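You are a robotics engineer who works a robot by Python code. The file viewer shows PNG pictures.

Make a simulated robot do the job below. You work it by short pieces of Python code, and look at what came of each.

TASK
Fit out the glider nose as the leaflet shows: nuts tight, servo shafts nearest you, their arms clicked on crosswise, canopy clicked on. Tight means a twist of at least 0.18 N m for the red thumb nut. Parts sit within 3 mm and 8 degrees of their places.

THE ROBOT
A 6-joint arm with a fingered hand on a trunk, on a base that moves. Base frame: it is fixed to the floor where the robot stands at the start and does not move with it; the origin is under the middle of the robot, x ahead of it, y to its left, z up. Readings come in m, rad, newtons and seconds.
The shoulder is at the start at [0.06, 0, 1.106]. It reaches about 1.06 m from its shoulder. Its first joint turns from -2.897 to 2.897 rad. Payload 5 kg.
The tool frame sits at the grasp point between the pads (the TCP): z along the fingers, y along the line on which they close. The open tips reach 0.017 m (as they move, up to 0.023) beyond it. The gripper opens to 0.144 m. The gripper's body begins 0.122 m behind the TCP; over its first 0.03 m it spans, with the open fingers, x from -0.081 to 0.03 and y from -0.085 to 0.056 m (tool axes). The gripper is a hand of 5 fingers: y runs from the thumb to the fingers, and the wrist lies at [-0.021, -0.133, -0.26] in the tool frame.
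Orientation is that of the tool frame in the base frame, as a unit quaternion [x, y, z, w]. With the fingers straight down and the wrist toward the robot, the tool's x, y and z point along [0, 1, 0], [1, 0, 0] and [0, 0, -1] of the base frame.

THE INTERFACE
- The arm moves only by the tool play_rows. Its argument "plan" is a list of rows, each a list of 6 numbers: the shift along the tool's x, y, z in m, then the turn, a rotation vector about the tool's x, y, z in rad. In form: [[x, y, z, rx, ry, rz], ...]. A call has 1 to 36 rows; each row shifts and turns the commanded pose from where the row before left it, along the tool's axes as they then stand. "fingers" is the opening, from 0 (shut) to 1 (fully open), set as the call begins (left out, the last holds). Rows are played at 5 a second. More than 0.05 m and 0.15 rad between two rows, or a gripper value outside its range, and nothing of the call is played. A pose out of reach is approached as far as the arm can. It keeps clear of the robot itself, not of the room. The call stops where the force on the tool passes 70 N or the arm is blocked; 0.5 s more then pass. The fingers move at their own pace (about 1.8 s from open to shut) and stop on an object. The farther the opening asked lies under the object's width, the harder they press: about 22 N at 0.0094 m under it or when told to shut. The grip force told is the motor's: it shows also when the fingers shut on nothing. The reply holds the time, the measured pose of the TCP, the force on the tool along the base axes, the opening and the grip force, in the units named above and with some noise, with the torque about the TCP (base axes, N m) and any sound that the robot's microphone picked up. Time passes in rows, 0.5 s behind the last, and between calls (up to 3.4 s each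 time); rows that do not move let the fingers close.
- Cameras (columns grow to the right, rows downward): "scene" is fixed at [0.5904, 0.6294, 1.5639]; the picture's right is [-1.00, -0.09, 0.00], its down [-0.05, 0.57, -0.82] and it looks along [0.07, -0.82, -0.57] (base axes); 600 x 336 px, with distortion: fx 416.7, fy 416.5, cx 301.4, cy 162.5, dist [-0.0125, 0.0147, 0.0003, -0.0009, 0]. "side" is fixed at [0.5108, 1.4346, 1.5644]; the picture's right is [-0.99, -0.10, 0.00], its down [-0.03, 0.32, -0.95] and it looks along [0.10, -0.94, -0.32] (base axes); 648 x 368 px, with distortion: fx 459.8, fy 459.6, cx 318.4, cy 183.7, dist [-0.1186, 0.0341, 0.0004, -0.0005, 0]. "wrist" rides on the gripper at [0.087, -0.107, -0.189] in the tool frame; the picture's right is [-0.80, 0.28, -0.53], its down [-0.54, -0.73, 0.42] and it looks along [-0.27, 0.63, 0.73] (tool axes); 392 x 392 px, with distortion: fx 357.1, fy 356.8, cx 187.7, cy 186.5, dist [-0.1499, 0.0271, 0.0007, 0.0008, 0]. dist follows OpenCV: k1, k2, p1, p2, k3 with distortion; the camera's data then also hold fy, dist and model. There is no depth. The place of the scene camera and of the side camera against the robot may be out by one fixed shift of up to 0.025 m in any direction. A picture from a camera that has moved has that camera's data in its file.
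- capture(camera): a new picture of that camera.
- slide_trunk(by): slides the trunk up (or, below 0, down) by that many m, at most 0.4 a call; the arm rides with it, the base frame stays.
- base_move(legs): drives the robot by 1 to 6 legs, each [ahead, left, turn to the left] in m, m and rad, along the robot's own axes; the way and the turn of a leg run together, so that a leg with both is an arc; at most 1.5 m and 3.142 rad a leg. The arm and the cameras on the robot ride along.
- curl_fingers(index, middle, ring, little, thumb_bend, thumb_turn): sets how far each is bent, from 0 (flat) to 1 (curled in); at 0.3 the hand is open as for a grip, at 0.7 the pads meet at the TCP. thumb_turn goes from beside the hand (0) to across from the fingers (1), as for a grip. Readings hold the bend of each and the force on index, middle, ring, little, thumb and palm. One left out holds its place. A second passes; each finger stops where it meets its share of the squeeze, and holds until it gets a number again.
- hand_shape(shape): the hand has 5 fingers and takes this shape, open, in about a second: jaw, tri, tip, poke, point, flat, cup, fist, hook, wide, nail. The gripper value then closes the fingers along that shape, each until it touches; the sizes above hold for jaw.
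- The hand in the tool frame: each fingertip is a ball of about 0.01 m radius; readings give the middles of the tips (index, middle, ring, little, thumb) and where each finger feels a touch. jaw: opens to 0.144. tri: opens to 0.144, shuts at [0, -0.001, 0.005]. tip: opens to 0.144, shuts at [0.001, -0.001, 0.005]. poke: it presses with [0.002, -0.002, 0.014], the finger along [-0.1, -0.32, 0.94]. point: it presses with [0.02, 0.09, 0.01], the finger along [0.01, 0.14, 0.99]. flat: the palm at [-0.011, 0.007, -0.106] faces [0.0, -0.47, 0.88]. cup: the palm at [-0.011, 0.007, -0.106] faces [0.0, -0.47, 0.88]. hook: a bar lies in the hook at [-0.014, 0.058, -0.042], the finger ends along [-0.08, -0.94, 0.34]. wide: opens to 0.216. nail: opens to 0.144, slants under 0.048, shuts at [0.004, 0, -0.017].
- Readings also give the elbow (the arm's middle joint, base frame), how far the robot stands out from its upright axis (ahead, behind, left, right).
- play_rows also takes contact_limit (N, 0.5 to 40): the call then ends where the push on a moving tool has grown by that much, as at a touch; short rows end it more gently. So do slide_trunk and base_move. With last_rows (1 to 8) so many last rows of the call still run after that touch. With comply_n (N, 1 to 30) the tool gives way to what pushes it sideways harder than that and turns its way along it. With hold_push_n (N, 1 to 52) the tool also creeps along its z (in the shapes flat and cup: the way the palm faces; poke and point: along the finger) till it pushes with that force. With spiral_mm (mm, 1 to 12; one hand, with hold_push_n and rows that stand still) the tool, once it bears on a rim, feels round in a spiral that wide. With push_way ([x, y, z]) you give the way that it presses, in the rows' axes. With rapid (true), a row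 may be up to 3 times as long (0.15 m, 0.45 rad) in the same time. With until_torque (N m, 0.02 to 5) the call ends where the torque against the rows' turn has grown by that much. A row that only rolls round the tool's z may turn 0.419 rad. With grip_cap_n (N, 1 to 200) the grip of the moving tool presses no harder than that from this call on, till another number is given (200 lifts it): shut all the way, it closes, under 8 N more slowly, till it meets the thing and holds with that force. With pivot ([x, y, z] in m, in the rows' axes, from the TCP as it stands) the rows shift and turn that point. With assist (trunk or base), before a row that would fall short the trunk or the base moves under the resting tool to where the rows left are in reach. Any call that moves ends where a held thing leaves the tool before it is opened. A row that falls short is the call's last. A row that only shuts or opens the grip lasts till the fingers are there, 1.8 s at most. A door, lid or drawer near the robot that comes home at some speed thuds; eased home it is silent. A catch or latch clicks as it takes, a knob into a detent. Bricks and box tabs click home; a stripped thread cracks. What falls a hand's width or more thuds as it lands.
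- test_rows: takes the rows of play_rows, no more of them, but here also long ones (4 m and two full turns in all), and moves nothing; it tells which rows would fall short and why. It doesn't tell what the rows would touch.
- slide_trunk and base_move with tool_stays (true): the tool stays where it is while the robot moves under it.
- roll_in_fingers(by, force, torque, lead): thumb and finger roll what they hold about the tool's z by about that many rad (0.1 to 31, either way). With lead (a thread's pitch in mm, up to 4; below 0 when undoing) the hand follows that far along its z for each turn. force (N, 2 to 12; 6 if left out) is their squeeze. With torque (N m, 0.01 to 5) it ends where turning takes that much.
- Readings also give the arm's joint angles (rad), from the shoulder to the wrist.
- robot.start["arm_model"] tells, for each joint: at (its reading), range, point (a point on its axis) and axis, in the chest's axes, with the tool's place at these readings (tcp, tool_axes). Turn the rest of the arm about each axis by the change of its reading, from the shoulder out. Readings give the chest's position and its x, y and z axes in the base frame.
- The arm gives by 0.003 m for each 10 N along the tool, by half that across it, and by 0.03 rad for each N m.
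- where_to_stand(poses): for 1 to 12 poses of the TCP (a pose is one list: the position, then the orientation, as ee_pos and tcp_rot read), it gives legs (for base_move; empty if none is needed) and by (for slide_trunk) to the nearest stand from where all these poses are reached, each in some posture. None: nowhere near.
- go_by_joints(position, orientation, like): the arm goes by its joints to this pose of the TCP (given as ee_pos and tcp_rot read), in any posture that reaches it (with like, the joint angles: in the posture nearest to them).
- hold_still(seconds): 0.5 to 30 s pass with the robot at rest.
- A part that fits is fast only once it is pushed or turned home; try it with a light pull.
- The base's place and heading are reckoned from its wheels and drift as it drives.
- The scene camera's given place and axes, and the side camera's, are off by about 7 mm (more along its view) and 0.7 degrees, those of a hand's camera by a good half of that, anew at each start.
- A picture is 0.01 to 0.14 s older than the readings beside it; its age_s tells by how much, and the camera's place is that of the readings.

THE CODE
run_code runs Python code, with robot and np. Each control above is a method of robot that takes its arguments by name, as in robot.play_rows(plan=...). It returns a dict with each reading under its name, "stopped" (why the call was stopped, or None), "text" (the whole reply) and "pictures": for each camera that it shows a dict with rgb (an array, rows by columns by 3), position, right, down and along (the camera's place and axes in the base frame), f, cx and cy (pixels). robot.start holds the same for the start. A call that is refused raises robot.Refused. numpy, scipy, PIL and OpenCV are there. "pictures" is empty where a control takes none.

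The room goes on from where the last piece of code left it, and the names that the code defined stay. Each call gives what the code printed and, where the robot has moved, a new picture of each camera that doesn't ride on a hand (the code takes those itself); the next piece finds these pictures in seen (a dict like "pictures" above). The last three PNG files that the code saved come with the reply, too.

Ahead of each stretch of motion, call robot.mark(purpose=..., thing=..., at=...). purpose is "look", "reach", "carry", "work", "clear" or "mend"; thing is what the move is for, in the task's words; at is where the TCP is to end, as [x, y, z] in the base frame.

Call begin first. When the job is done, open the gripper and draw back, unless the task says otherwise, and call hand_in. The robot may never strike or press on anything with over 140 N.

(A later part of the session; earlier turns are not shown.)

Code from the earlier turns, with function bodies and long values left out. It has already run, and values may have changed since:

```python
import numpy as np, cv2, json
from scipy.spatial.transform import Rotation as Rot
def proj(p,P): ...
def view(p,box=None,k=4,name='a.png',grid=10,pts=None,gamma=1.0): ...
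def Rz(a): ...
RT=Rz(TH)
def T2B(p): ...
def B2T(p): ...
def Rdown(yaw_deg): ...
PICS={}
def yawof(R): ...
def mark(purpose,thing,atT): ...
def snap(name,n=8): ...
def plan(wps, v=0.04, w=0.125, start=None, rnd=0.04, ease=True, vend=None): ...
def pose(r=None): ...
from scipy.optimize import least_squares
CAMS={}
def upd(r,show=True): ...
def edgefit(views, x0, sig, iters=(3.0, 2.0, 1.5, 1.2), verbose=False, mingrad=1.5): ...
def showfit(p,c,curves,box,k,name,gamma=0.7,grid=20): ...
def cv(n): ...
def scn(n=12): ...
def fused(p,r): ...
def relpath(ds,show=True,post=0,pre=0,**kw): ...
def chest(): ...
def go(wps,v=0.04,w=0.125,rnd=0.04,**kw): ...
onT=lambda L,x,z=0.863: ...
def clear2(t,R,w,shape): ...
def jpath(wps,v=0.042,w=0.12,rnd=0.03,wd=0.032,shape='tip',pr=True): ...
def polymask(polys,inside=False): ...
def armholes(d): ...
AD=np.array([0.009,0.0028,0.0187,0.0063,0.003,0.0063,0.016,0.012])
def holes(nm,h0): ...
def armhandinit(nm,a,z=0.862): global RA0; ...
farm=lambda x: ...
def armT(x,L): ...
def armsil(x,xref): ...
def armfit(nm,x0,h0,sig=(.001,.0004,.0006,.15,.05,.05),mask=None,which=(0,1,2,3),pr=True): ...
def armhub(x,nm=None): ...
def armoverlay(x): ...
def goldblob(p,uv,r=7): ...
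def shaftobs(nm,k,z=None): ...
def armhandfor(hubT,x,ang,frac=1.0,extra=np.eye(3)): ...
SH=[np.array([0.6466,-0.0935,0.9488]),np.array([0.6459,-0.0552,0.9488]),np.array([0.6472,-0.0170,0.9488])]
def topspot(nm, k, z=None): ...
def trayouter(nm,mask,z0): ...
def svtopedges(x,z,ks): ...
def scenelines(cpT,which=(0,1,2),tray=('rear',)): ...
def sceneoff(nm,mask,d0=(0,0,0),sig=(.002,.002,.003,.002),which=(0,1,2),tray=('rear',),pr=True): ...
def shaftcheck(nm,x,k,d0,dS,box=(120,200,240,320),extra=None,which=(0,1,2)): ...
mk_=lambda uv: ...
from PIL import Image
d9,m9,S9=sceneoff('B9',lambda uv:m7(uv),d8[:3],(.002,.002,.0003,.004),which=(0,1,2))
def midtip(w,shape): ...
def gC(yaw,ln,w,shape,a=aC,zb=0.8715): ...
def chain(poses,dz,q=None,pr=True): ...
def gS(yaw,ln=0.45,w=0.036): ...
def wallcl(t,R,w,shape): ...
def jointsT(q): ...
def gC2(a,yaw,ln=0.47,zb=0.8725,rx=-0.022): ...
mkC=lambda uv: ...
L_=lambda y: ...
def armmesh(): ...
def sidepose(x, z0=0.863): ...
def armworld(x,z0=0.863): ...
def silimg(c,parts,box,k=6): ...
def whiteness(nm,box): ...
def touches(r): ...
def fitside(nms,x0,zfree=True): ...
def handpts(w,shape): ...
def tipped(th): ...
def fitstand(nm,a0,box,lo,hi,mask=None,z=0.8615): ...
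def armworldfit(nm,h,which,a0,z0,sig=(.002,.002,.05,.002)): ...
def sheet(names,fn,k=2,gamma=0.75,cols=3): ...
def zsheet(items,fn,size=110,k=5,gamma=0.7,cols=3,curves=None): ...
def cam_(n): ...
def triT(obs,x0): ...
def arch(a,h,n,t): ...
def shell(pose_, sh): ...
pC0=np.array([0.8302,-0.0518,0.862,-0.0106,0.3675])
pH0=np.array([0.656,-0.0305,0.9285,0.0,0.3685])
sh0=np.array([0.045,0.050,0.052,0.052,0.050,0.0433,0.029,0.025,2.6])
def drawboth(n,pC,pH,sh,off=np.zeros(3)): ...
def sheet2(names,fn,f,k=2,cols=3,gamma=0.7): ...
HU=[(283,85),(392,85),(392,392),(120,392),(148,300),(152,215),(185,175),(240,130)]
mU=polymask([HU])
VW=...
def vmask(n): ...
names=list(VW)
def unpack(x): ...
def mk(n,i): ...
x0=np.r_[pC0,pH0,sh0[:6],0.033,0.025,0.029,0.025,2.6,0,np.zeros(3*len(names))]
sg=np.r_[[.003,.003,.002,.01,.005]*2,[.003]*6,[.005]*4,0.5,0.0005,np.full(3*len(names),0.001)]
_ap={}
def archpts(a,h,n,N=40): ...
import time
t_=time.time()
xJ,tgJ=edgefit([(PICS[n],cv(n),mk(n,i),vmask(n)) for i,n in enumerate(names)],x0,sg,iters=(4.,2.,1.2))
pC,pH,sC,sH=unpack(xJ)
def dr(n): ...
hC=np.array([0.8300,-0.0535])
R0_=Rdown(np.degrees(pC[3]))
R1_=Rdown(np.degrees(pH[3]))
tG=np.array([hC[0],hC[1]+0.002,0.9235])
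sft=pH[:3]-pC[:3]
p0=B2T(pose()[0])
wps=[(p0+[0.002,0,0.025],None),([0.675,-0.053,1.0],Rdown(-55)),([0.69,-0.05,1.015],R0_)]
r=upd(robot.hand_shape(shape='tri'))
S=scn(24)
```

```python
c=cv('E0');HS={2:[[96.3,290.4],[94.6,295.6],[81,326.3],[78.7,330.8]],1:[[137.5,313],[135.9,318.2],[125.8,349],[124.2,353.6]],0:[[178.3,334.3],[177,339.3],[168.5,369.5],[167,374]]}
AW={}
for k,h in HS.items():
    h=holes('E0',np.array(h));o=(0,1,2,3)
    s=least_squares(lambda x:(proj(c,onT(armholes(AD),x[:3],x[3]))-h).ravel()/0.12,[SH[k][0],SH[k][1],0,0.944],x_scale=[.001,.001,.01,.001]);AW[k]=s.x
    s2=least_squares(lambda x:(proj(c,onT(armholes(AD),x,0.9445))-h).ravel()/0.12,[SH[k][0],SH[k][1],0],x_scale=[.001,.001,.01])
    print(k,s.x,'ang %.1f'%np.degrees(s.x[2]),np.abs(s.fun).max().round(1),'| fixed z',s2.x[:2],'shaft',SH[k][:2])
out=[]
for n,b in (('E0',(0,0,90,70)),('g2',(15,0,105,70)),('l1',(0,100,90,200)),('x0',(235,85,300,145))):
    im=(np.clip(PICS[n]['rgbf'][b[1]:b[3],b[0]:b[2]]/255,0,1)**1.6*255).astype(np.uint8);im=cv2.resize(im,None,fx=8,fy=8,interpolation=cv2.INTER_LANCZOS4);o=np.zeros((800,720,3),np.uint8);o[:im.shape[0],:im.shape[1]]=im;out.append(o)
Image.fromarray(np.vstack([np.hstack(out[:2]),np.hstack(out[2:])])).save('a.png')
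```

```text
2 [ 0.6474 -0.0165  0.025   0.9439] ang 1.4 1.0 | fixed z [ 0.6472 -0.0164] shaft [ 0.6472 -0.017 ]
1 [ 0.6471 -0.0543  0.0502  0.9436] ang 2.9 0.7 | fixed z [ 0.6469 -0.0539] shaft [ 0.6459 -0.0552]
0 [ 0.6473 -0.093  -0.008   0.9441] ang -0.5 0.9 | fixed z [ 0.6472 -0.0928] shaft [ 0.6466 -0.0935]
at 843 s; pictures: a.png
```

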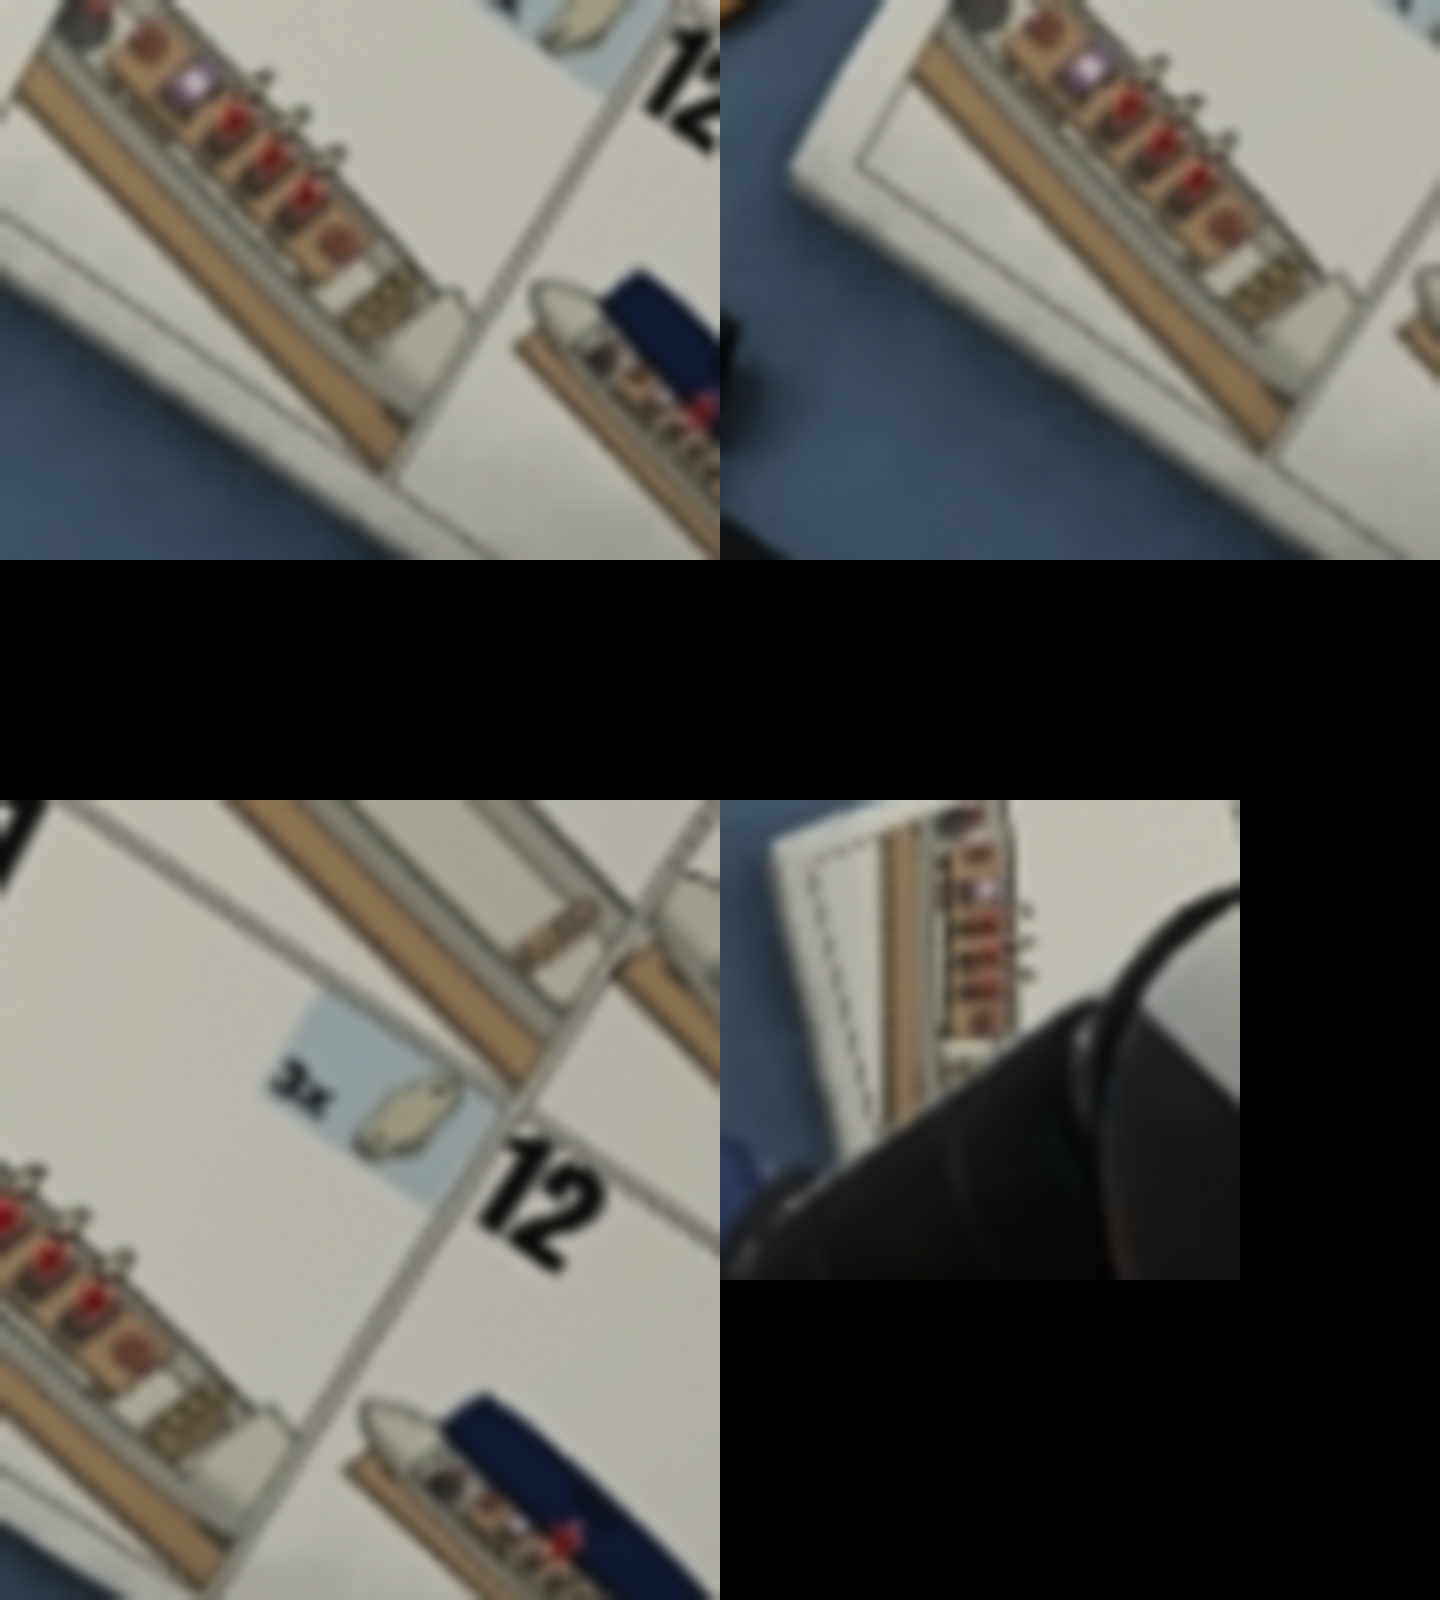

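```python
A_=shell(pC,sC);B_=shell(pH,sH)
mE0=polymask([[(283,90),(392,90),(392,300),(280,345),(262,362),(215,345),(165,320),(175,235),(225,140)]])
def regview(nm,curves,mask,sig=(.0015,.0015,.0015),x0=(0,0,0)):
    return edgefit([(PICS[nm],cv(nm),lambda x:[L_+T2B(x) for L_ in curves],mask)],x0,sig,iters=(3.,2.,1.2),verbose=True)[0]
oE=regview('E0',[A_['near'],A_['front'],B_['far'],B_['rear']],mE0)
oE_c=regview('E0',[A_['near'],A_['front']],mE0);oE_h=regview('E0',[B_['far'],B_['rear'],B_['near']],mE0)
showfit(PICS['E0'],cv('E0'),[L_+T2B(oE) for L_ in list(A_.values())+list(B_.values())],(0,0,392,392),3,'a.png',gamma=0.7,grid=40)
# the servo landmarks in the frame of the joint fit, from pictures that show both them and a hood
for nm in ('x0','B9','o8'):
    print(nm,(xJ[22+3*names.index(nm):25+3*names.index(nm)]*1000).round(1))
d_,m_,S_=sceneoff('E0',mE0,(0.001,0.001,-0.0008),(.002,.002,.0003,.002),tray=());print('E0',S_)
d_,m_,S_=sceneoff('x0',vmask('D15'),(0,0,0),(.002,.002,.0003,.002),tray=());print('x0',S_)
print('B9',S9)
```

```text
fit [ 0.001  -0.0002  0.0005] sd [0.0001 0.0001 0.0002] n 115 med px 0.113195498933914
fit [ 0.0008 -0.0004  0.001 ] sd [0.0006 0.0003 0.001 ] n 71 med px 0.10505435715783061
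fit [-0.0013  0.0041  0.0047] sd [0.0001 0.0004 0.0003] n 53 med px 0.18067060582201117
x0 [0.4 0.2 0.3]
B9 [0.7 0.  0.9]
o8 [-0.4 -0.5 -0.1]
fit [ 0.0012  0.001  -0.0008  0.0023] sd [0.0001 0.0001 0.0003 0.0016] n 68 med px 0.33950590940328007
E0 [array([ 0.6478, -0.0916,  0.9487]), array([ 0.647 , -0.0539,  0.9487]), array([ 0.6482, -0.0171,  0.9487])]
fit [ 0.      0.     -0.      0.0008] sd [0.0001 0.0001 0.0002 0.0014] n 108 med px 0.17216943659809925
x0 [array([ 0.6465, -0.0926,  0.9494]), array([ 0.6458, -0.0549,  0.9494]), array([ 0.6471, -0.0181,  0.9494])]
B9 [array([ 0.6487, -0.0918,  0.9486]), array([ 0.6478, -0.0541,  0.9486]), array([ 0.6487, -0.0173,  0.9486])]
at 843 s; pictures: a.png
```

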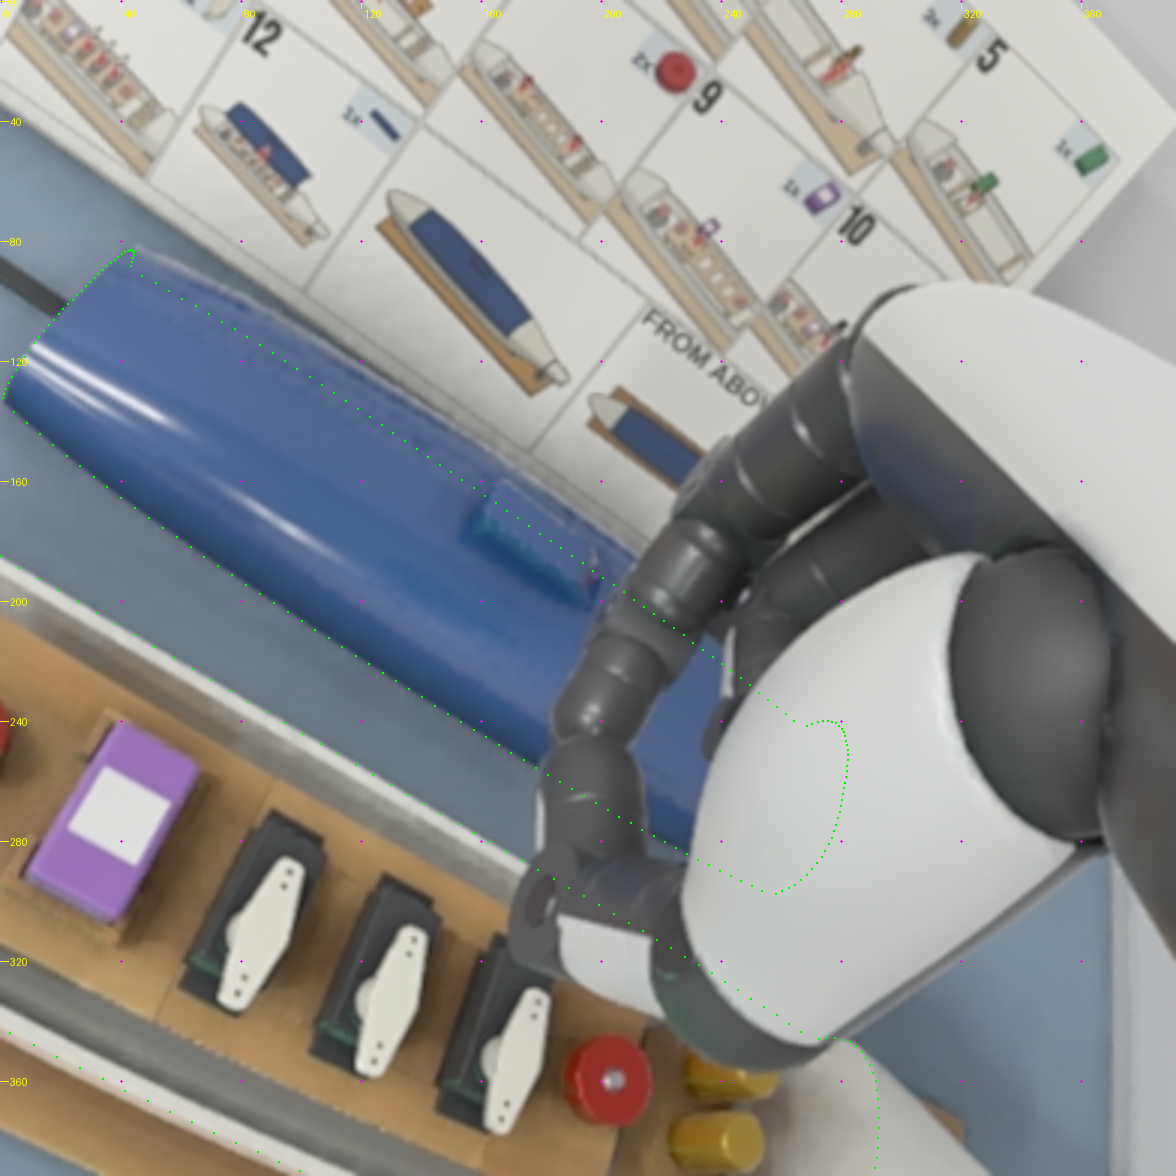

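```python
AWJ={k:np.r_[AW[k][:2]-oE[:2]-[0,0.0004],AW[k][2],0.944] for k in AW}
for k in AW:
    c=cv('E0');h=holes('E0',np.array(HS[k]));s2=least_squares(lambda x:(proj(c,onT(armholes(AD),x,0.9442))-h).ravel()/0.12,[SH[k][0],SH[k][1],0],x_scale=[.001,.001,.01]).x
    AWJ[k]=np.r_[s2[:2]-oE[:2]-[0,0.0004],s2[2],0.9442-oE[2]]
print(AWJ)
tG=np.array([0.8312,-0.0530,0.9235]);mark('reach','canopy',tG)
wps=[([0.79,-0.052,0.995],R0_),(tG+[0,0,0.045],R0_),(tG+[0,0,0.022],R0_)]
for p_,R_ in plan(wps,0.02,0.1,rnd=0.03): print(B2T(p_).round(3),clear2(B2T(p_),R_,0.1,'tip')[:1],end=' ')
r=go(wps,v=0.02,w=0.1,rnd=0.03,fingers=0.032/0.144);print(r['fingertips']);snap('E2',12)
def handle(pC_):
    z=0.921-0.8628;P=np.array([[-.009,.0197,z],[.009,.0197,z],[.009,-.0245,z],[-.009,-.0245,z],[-.009,.0197,z]])
    L_=np.vstack([np.linspace(P[i],P[i+1],12)[1:-1] for i in range(4)]);return (L_@Rz(pC_[3]).T+pC_[:3]+[0.0012,0,0])@RT.T
showfit(PICS['E2'],cv('E2'),list(A_.values())+[handle(pC)],(0,0,392,392),3,'a.png',gamma=0.7,grid=40)
```

```text
{2: array([ 0.6464, -0.0166,  0.025 ,  0.9437]), 1: array([ 0.646 , -0.0542,  0.05  ,  0.9437]), 0: array([ 0.6463, -0.0931, -0.008 ,  0.9437])}
[ 0.701 -0.05   1.011] [(44, 'A1', 'th1')] [ 0.721 -0.051  1.008] [(41, 'A1', 'th1')] [ 0.74  -0.051  1.004] [(40, 'A1', 'th1')] [ 0.76  -0.051  1.001] [(46, 'A1', 'th1')] [ 0.779 -0.052  0.996] [(52, 'rimF', 'th1')] [ 0.798 -0.052  0.989] [(51, 'rimF', 'th1')] [ 0.814 -0.053  0.978] [(53, 'rimF', 'th1')] [ 0.827 -0.053  0.965] [(45, 'canopy', 'idx1')] [ 0.831 -0.053  0.952] [(32, 'canopy', 'idx1')] [ 0.831 -0.053  0.946] [(25, 'canopy', 'idx1')] t846.0 T [ 0.8321 -0.052   0.9449] yaw -0.8 z [-0.006  0.004] F [0.2 0.1 0.3] Tq [0.03 0.   0.01] w 0.0326 gf 0.1 ff [0.0, 0.1, 0.0, 0.0, 0.0, 0.0] 
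[[0.012, 0.0256, 0.0054], [-0.0119, 0.0262, 0.0048], [-0.0354, -0.01, -0.0797], [-0.0514, -0.0118, -0.0878], [0.0003, -0.0284, 0.0041]]
at 846 s; pictures: scene, side, a.png
```

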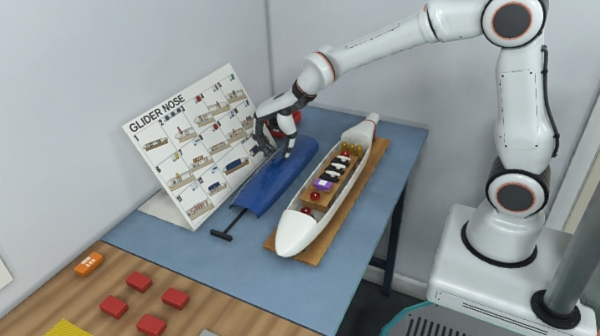

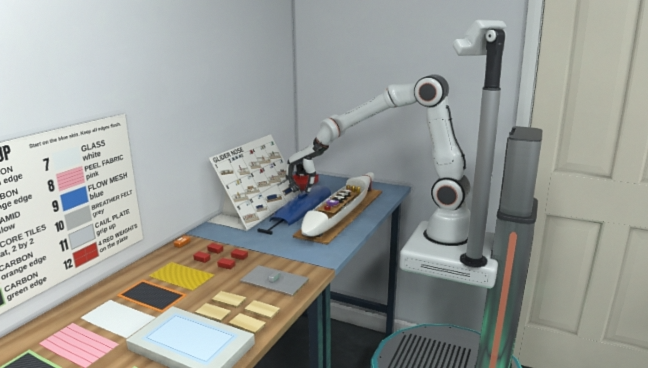

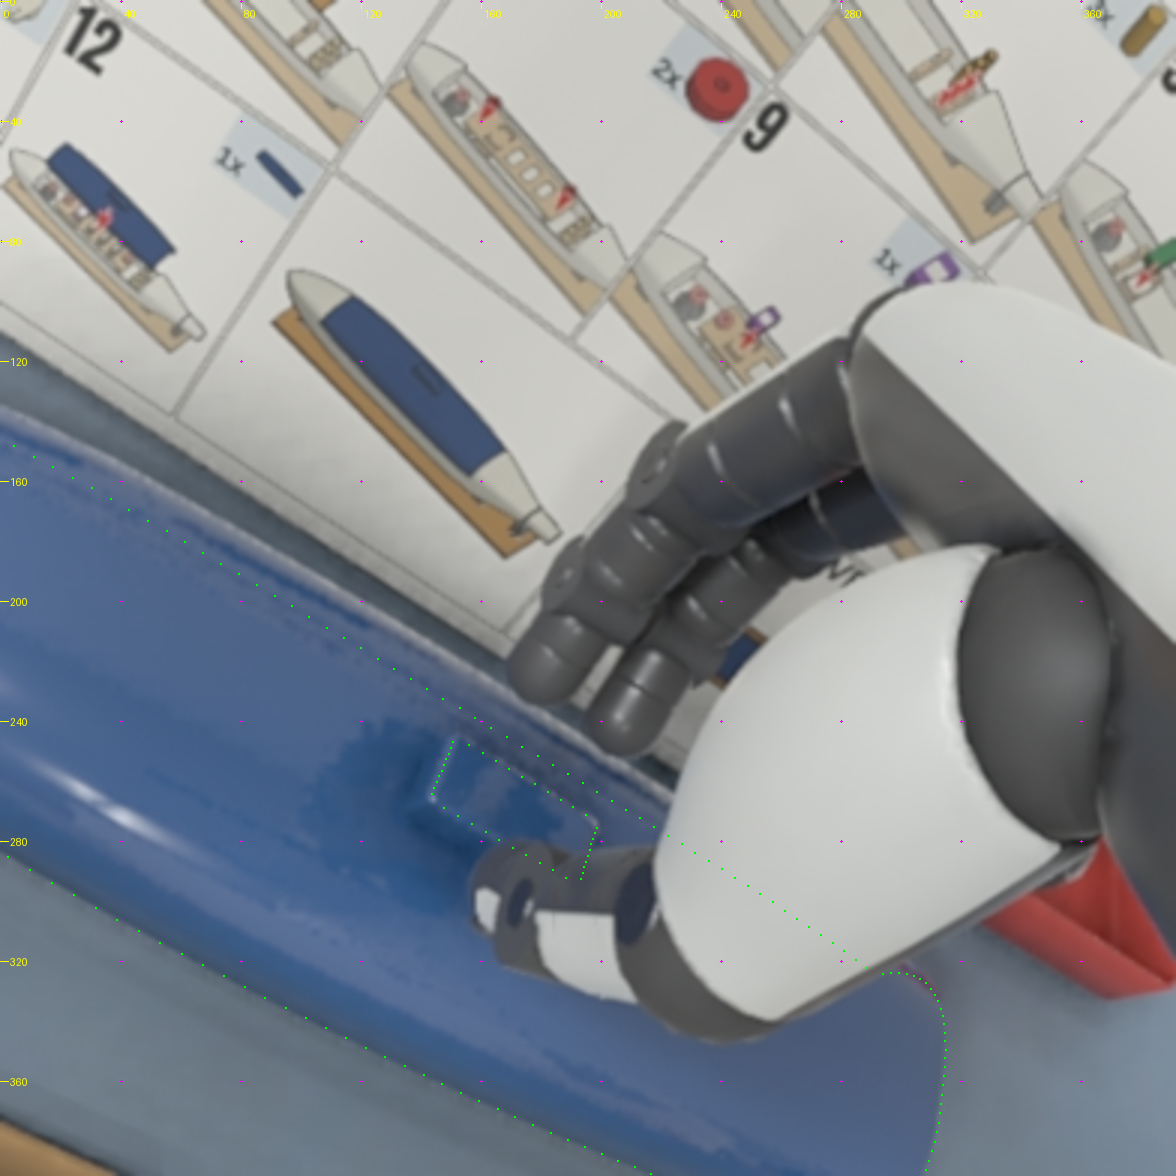

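```python
mT=polymask([[(283,90),(392,90),(392,290),(330,305),(262,350),(215,345),(152,312),(155,275),(165,215),(225,135)]])
o2=regview('E2',[A_['near'],A_['rear'],handle(pC)],mT)
tgt=np.array([0.8305+o2[0],-0.0535+o2[1],0.9235]);e_=tgt-B2T(pose()[0]);print(e_)
r=relpath([[e_[0]*.5,e_[1]*.5,-0.005]]*2+[[0,0,-0.004]]+[[0,0,-0.002]]*6,contact_limit=2.5);print(r['fingertips']);snap('E3',12)
pp,RR=pose();T_=touches(r);print([None if t_ is None else B2T(pp+RR@np.array(t_)) for t_ in T_] if T_ else None)
o3=regview('E3',[A_['near'],A_['rear']],mT,x0=o2)
showfit(PICS['E3'],cv('E3'),[L_+T2B(o3) for L_ in list(A_.values())+[handle(pC)]],(100,170,392,392),4,'a.png',gamma=0.7,grid=40)
```

```text
fit [-0.0002  0.0016  0.0007] sd [0.0001 0.0002 0.0002] n 67 med px 0.18778315301435733
[-0.0018  0.0001 -0.0214]
t848.5 T [ 0.8299 -0.0525  0.9225] yaw -0.8 z [-0.003  0.004] F [-0.7  0.3  1.7] Tq [ 0.01 -0.02 -0.01] w 0.032 gf 0.0 ff [0.1, 1.7, 0.1, 0.1, 0.0, 0.0] STOP:stopped in row 9: the force on the tool changed by as much as was asked; the commanded pose now lies on the row's line, as far along as the tool got
    ['touch: [-, [-0.0117, 0.0215, 0.0171], -, -, -]', "stopped in row 9: the force on the tool changed by as much as was asked; the commanded pose now lies on the row's line, as far along as the tool got"]
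[[0.012, 0.0256, 0.0054], [-0.0113, 0.0249, 0.005], [-0.0353, -0.0093, -0.0785], [-0.0521, -0.0104, -0.0875], [0.0002, -0.0272, 0.0033]]
[None, array([ 0.8512, -0.0644,  0.9053]), None, None, None]
fit [ 0.0001  0.0002 -0.0003] sd [0.0001 0.0006 0.0005] n 60 med px 0.17763725723751841
at 849 s; pictures: scene, side, a.png
```

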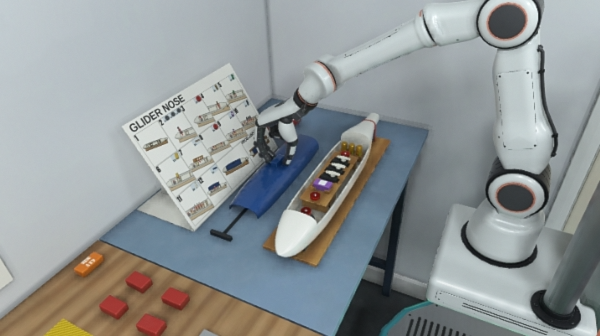

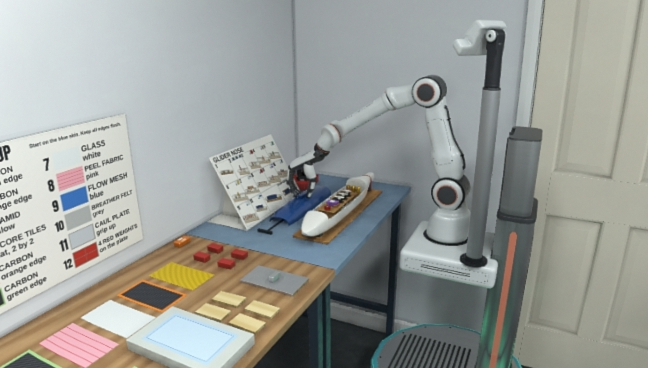

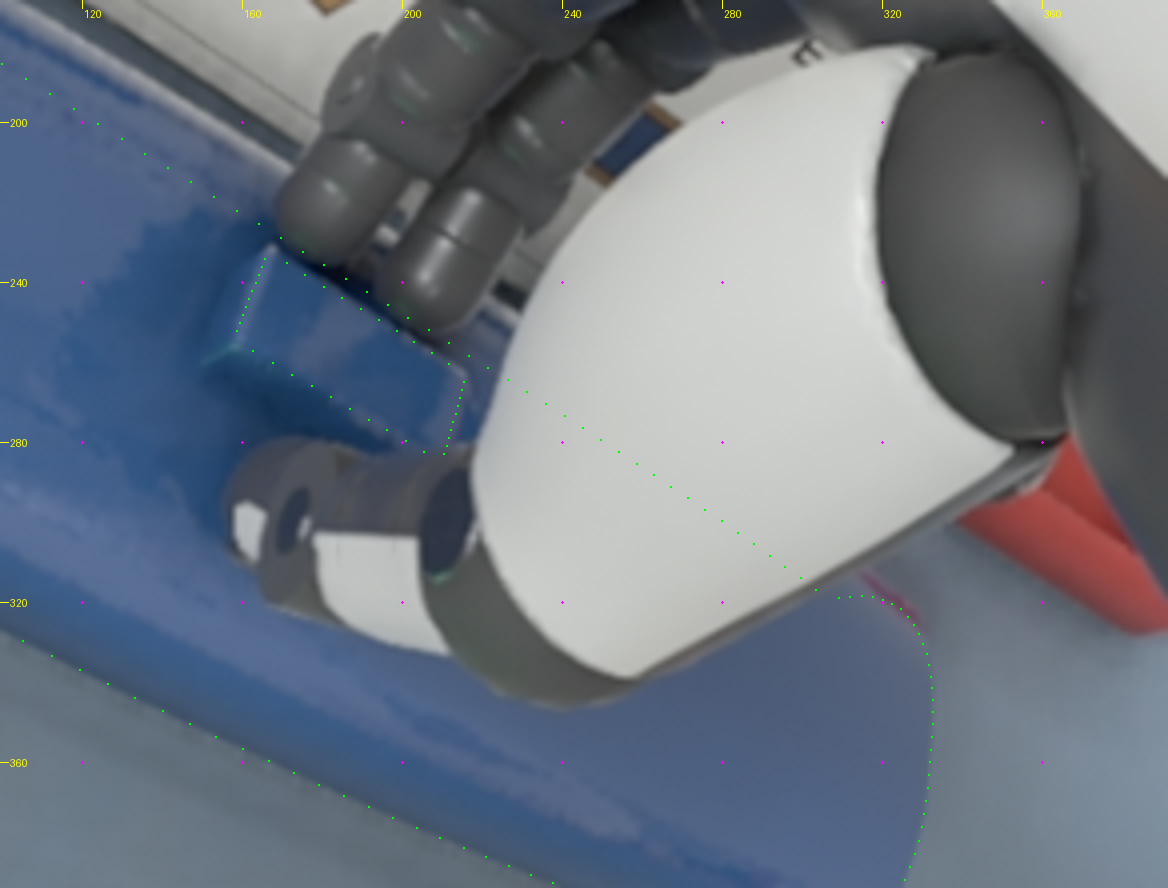

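```python
r=relpath([[0,0,0.0005],[0,0,0],[0,0,0],[0,0,0]],fingers=0,grip_cap_n=20);print(r['fingertips']);snap('E4',8)
o4=regview('E4',[A_['near'],A_['rear']],mT,x0=o3)
mark('carry','canopy',tG+sft)
r=upd(robot.slide_trunk(by=0.012));print(r['fingertips'],r['chest position']);snap('E5',12)
showfit(PICS['E5'],cv('E5'),[L_+T2B(o4+[0,0,0.012]) for L_ in list(A_.values())+[handle(pC)]],(0,100,392,392),3,'a.png',gamma=0.7,grid=40)
S=scn(16);showfit(S,CAMS['S'],[L_+T2B([0,0,0.012]) for L_ in A_.values()],(205,105,340,240),8,'b.png',gamma=0.8,grid=20)
```

```text
t850.2 T [ 0.8293 -0.0536  0.9233] yaw -0.7 z [-0.003  0.003] F [-0.5 -0.3  1.2] Tq [-0.04 -0.05 -0.03] w 0.0156 gf 20.3 ff [8.2, 10.0, 0.1, 0.1, 17.6, 0.0] 
    ['mean force: [-0.13, -0.04, 0.98]', 'touch: [[0.0114, 0.0095, 0.0048], [-0.0133, 0.0096, 0.0073], -, -, [-0.0004, -0.0126, 0.0044]]']
[[0.0118, 0.016, 0.0048], [-0.0135, 0.0163, 0.0047], [-0.035, -0.0098, -0.0858], [-0.0509, -0.01, -0.0951], [-0.0004, -0.0197, 0.0043]]
fit [-0.0026 -0.0012 -0.0007] sd [0.0002 0.0008 0.0007] n 43 med px 0.2555892231158713
t851.1 T [ 0.8297 -0.0521  0.9349] yaw -0.8 z [-0.003  0.004] F [ 0.3 -0.6 -0.4] Tq [ 0.02 -0.   -0.01] w 0.0155 gf 20.0 ff [8.7, 9.1, 0.0, 0.1, 17.4, 0.0] 
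    ['touch: [[0.012, 0.009, 0.0055], [-0.0122, 0.0077, 0.0071], -, -, [0.0003, -0.0125, 0.0047]]']
[[0.0118, 0.016, 0.0048], [-0.0135, 0.0163, 0.0047], [-0.0354, -0.0078, -0.0918], [-0.0519, -0.0082, -0.1001], [-0.0004, -0.0197, 0.0043]] [0.1419, -0.1065, 1.0386]
at 851 s; pictures: scene, side, a.png, b.png
```

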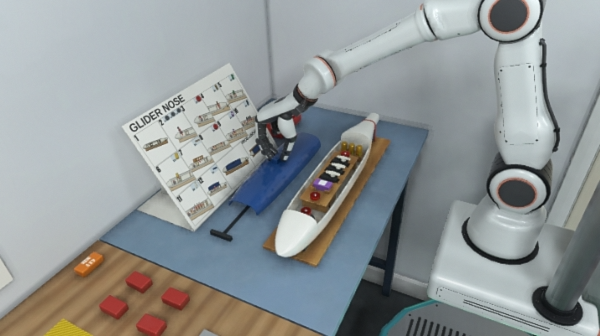

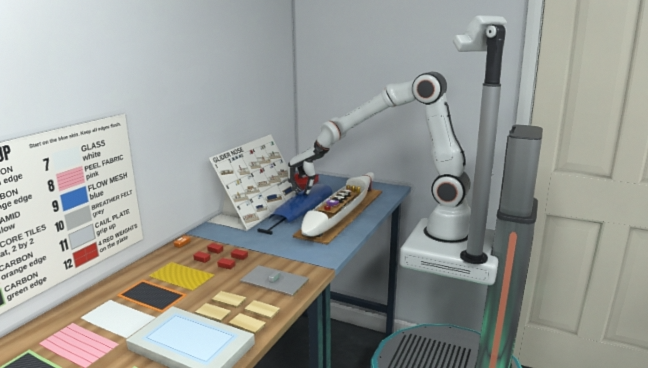

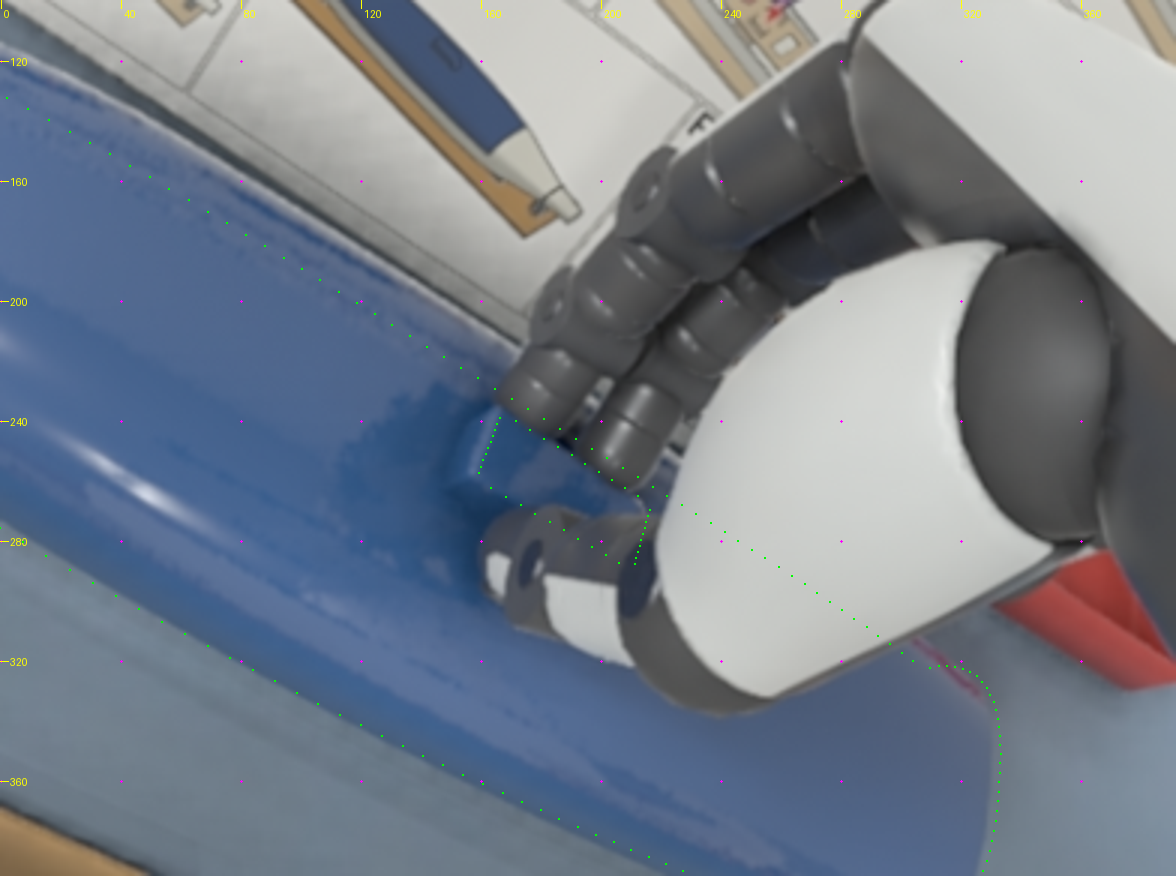

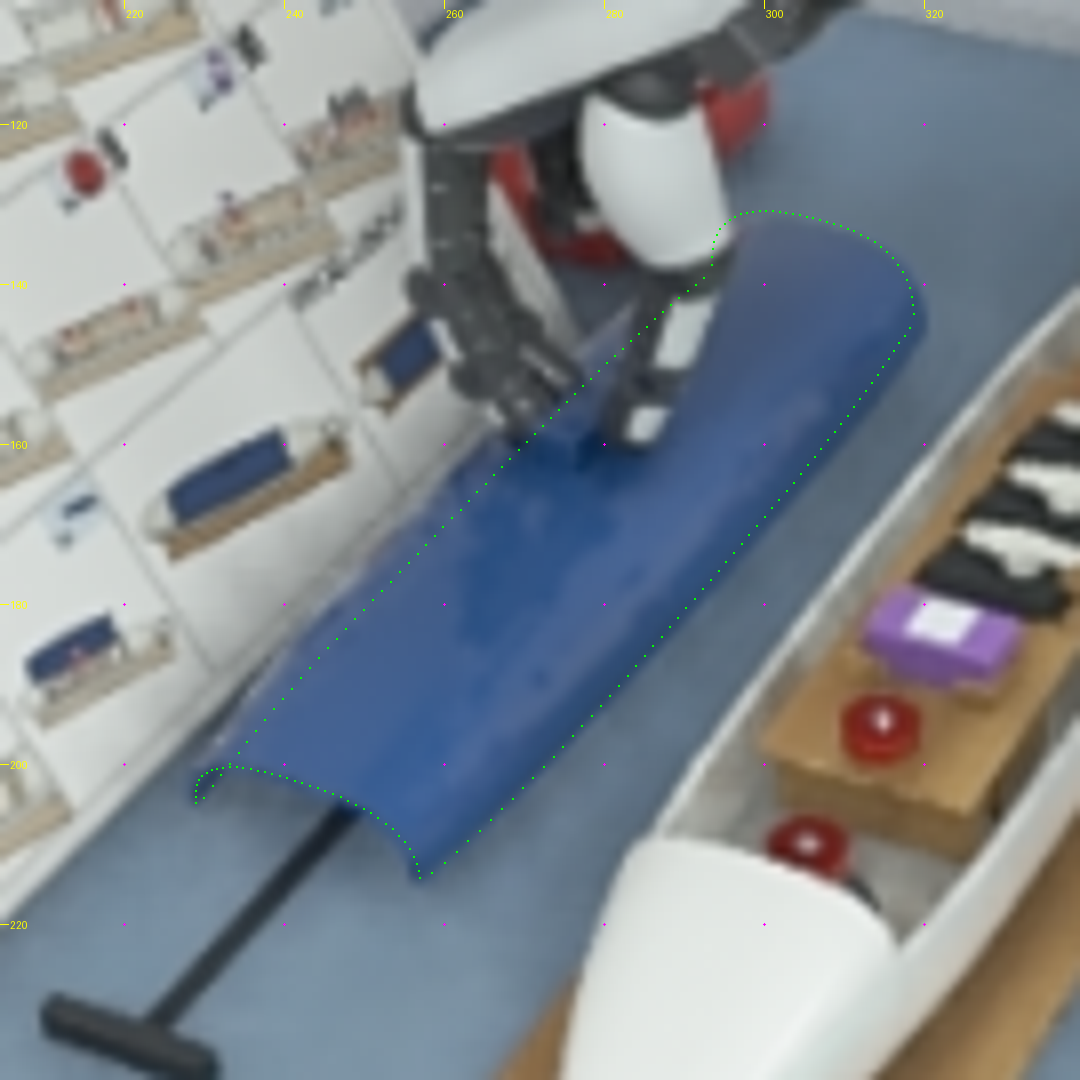

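```python
LOC={k:(v@RT-np.r_[0,0,0]) for k,v in shell(np.array([0,0,0,0,pC[4]]),sC).items()}   # canopy curves in its own frame
LOC['handle']=handle(np.array([0,0,0,0,0.]))@RT
HZ=np.array([0,0,0.055])
def cworld(y): # y: u,v,z of base centre, rotvec (T axes)
    R=Rot.from_rotvec(y[3:6]).as_matrix();return {k:(v@R.T+y[:3])@RT.T for k,v in LOC.items()}
def bluemask(p,grow=2):
    im=p['rgbf'];b=(im[...,2]-im[...,0]>38)&(im[...,2]>1.55*im[...,0]);return cv2.dilate(b.astype(np.uint8),np.ones((2*grow+1,)*2,np.uint8))
def canfit(nm,Sp,y0,sig=(.003,.003,.0015,.02,.03,.03),smask=None,wk=('near','rear'),sk=('near','front','rear'),wmask=None,oS=np.zeros(3),pr=True,iters=(3.,2.,1.2)):
    V=[(PICS[nm],cv(nm),lambda y:[cworld(y)[k] for k in wk],wmask or mT)]
    if Sp is not None: V.append((Sp,CAMS['S'],lambda y:[cworld(y)[k]+T2B(oS) for k in sk],smask))
    return edgefit(V,y0,sig,iters=iters,verbose=pr)[0]
def inhand(y,nm):
    pp,RR=fused(PICS[nm],PICS[nm]['r']);return RR.T@(T2B(y[:3])-pp),RR.T@RT@Rot.from_rotvec(y[3:6]).as_matrix()
def fromhand(g,pR):
    pp,RR=pR;return np.r_[B2T(pp+RR@g[0]),Rot.from_matrix(RT.T@RR@g[1]).as_rotvec()]
mS5=polymask([[(250,100),(300,100),(300,130),(294,140),(285,160),(262,160),(250,140)]])
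y5=canfit('E5',S,np.r_[pC[:3]+[-0.002,0,0.012],0,0,pC[3]-0.015],smask=mS5)
y5w=canfit('E5',None,y5)
g5=inhand(y5,'E5');print(g5[0],Rot.from_matrix(g5[1]).as_rotvec())
r=upd(robot.slide_trunk(by=0.096));print(r['fingertips'],r['chest position']);snap('E6',12);S6=scn(16)
y6=fromhand(g5,pose());print(y6)
y6=canfit('E6',S6,y6,smask=None,sk=('near','front'))
showfit(PICS['E6'],cv('E6'),list(cworld(y6).values()),(0,100,392,392),3,'a.png',gamma=0.7,grid=40)
showfit(S6,CAMS['S'],list(cworld(y6).values()),(205,70,340,205),8,'b.png',gamma=0.8,grid=20)
```

```text
fit [ 0.8266 -0.0503  0.8743  0.0082 -0.016  -0.0315] sd [0.0001 0.0004 0.0004 0.0009 0.0064 0.0009] n 185 med px 0.10781306992185202
fit [ 0.8265 -0.0518  0.8742  0.0153 -0.0111 -0.0295] sd [0.0003 0.0013 0.0014 0.0094 0.0144 0.0029] n 52 med px 0.12248077783318166
[ 0.0015 -0.0029  0.0605] [ 2.1938  2.2342 -0.0268]
t852.8 T [ 0.8293 -0.0523  1.0297] yaw -0.7 z [-0.005  0.004] F [-0.1  0.2  0.1] Tq [ 0.05 -0.01 -0.04] w 0.0155 gf 21.0 ff [8.7, 9.7, 0.0, 0.1, 18.0, 0.0] 
    ['touch: [[0.0119, 0.0093, 0.0058], [-0.0118, 0.0091, 0.0055], -, -, [0.0001, -0.0108, 0.0037]]']
[[0.0118, 0.016, 0.0048], [-0.0135, 0.0163, 0.0047], [-0.0362, -0.0056, -0.094], [-0.0516, -0.0072, -0.1001], [-0.0004, -0.0197, 0.0043]] [0.1424, -0.1067, 1.1346]
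[ 0.8261 -0.0505  0.9692  0.0087 -0.0145 -0.0311]
fit [ 0.8259 -0.0494  0.9695  0.0073 -0.0112 -0.0251] sd [0.0001 0.0004 0.0003 0.0009 0.0066 0.0009] n 139 med px 0.1429856638535006
at 853 s; pictures: scene, side, a.png, b.png
```

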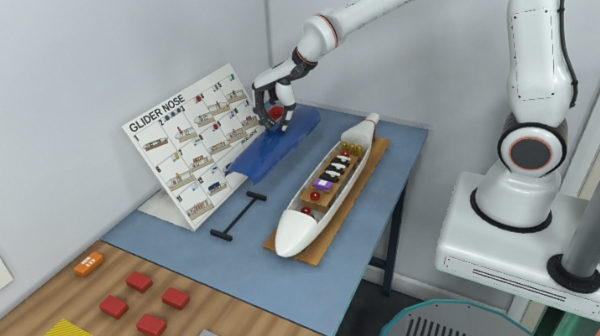

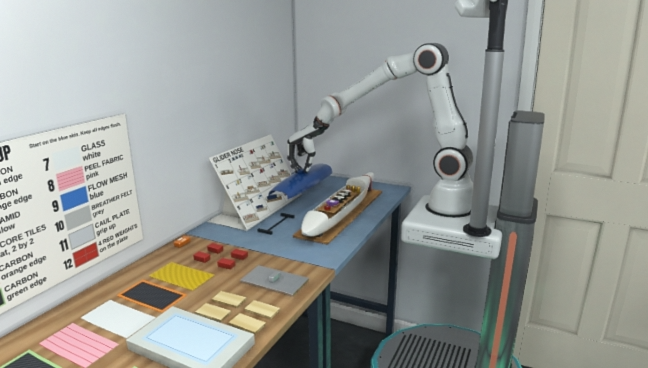

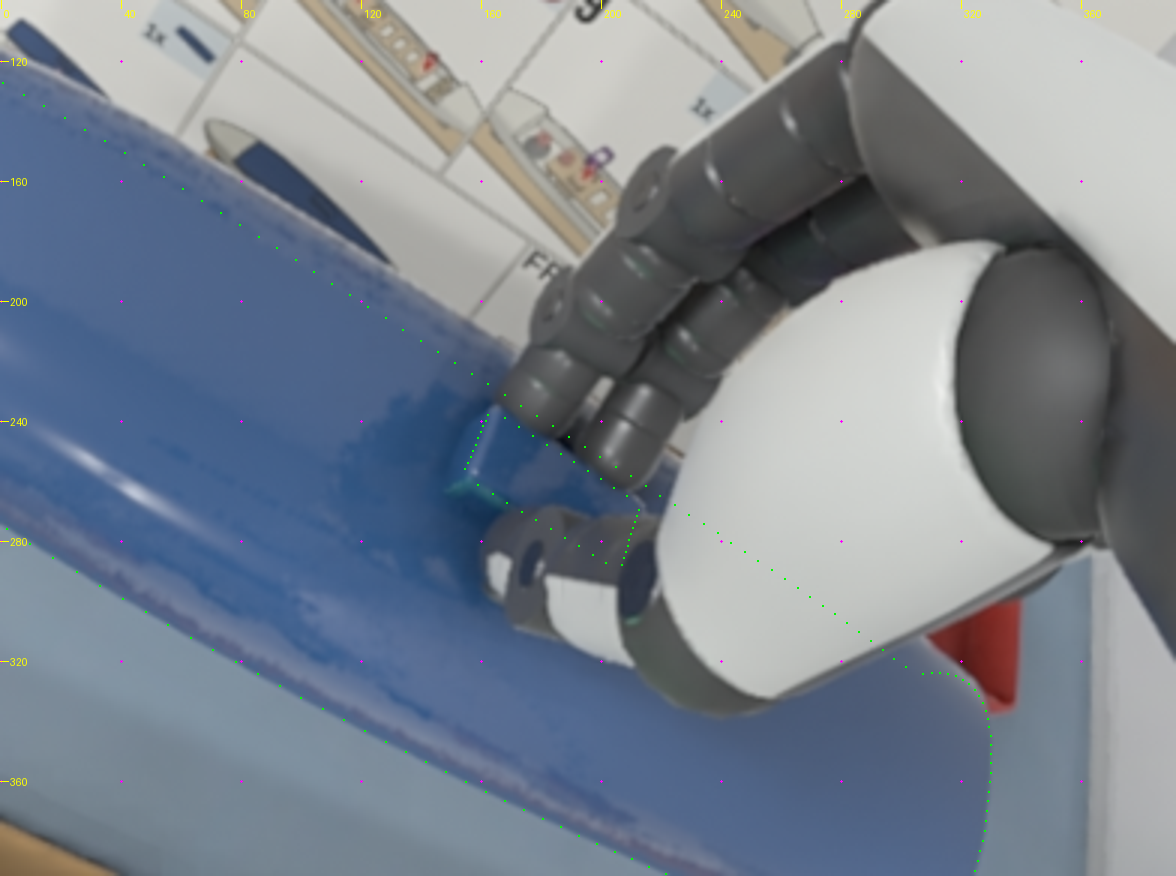

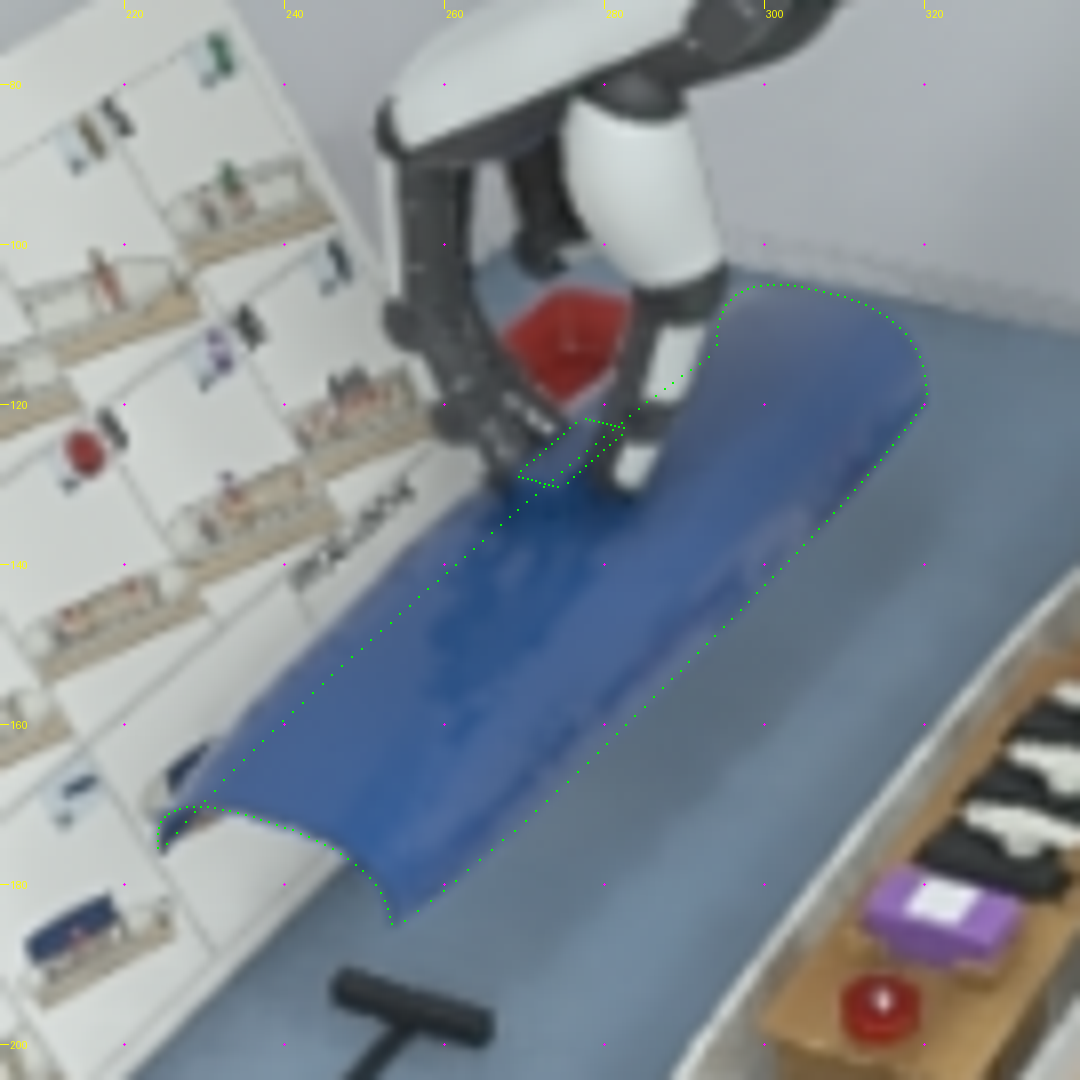

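```python
g6=inhand(y6,'E6');print(g6[0],g5[0])
def handforC(y,g):
    Rw=RT@Rot.from_rotvec(y[3:6]).as_matrix();Rh=Rw@g[1].T;return np.array(y[:3])-B2T(Rh@g[0]),Rh
yT=np.r_[pH[:3],0,0,pH[3]]
tH,RH=handforC(yT+[0.045,0,0.047,0,0,0],g6);print(tH,yawof(RH),B2T(RH[:,2]))
wps=[(tH+[0.07,-0.004,0],RH),(tH,RH)]
jpath(wps,v=0.025,w=0.05,rnd=0.03,wd=0.016,shape='tip',pr=False)
r=go(wps,v=0.025,w=0.05,rnd=0.03);print(r['joint angles'],r['chest position']);snap('E7',16);S7=scn(24)
y7=fromhand(g6,pose());print(y7)
lm=[onT(armholes(AD),AWJ[k][:3],AWJ[k][3]) for k in AWJ]
showfit(PICS['E7'],cv('E7'),list(cworld(y7).values())+lm+list(B_.values()),(0,100,392,392),3,'a.png',gamma=0.7,grid=40)
showfit(S7,CAMS['S'],list(cworld(y7).values())+list(B_.values()),(250,95,390,235),8,'b.png',gamma=0.8,grid=20)
```

```text
[ 0.0027 -0.0031  0.0602] [ 0.0015 -0.0029  0.0605]
[ 0.7054 -0.0313  1.0337] 0.5072843912809883 [-0.0161 -0.0035 -0.9999]
max dq 0.06 min q2 -0.16 [(70, 'A2', 'th1'), (72, 'A1', 'th1'), (79, 'S2', 'th1'), (80, 'S1', 'th1'), (80, 'S2s', 'th1')] (True, 'every row is in reach\n')
t854.7 T [ 0.7053 -0.0303  1.0348] yaw 0.3 z [-0.009 -0.01 ] F [ 0.5 -0.7 -0.6] Tq [-0.   -0.02  0.02] w 0.0164 gf 19.7 ff [9.0, 9.8, 0.0, 0.1, 18.8, 0.0] 
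    ['touch: [[0.0121, 0.0082, 0.0052], [-0.0133, 0.0083, 0.0053], -, -, [-0.0006, -0.0124, 0.0036]]']
[-0.003, -0.164, 0.0, 2.321, -0.117, 0.403, -0.096] [0.1405, -0.1072, 1.1346]
[ 0.7016 -0.0283  0.9745 -0.007  -0.0072 -0.0067]
at 855 s; pictures: scene, side, a.png, b.png
```

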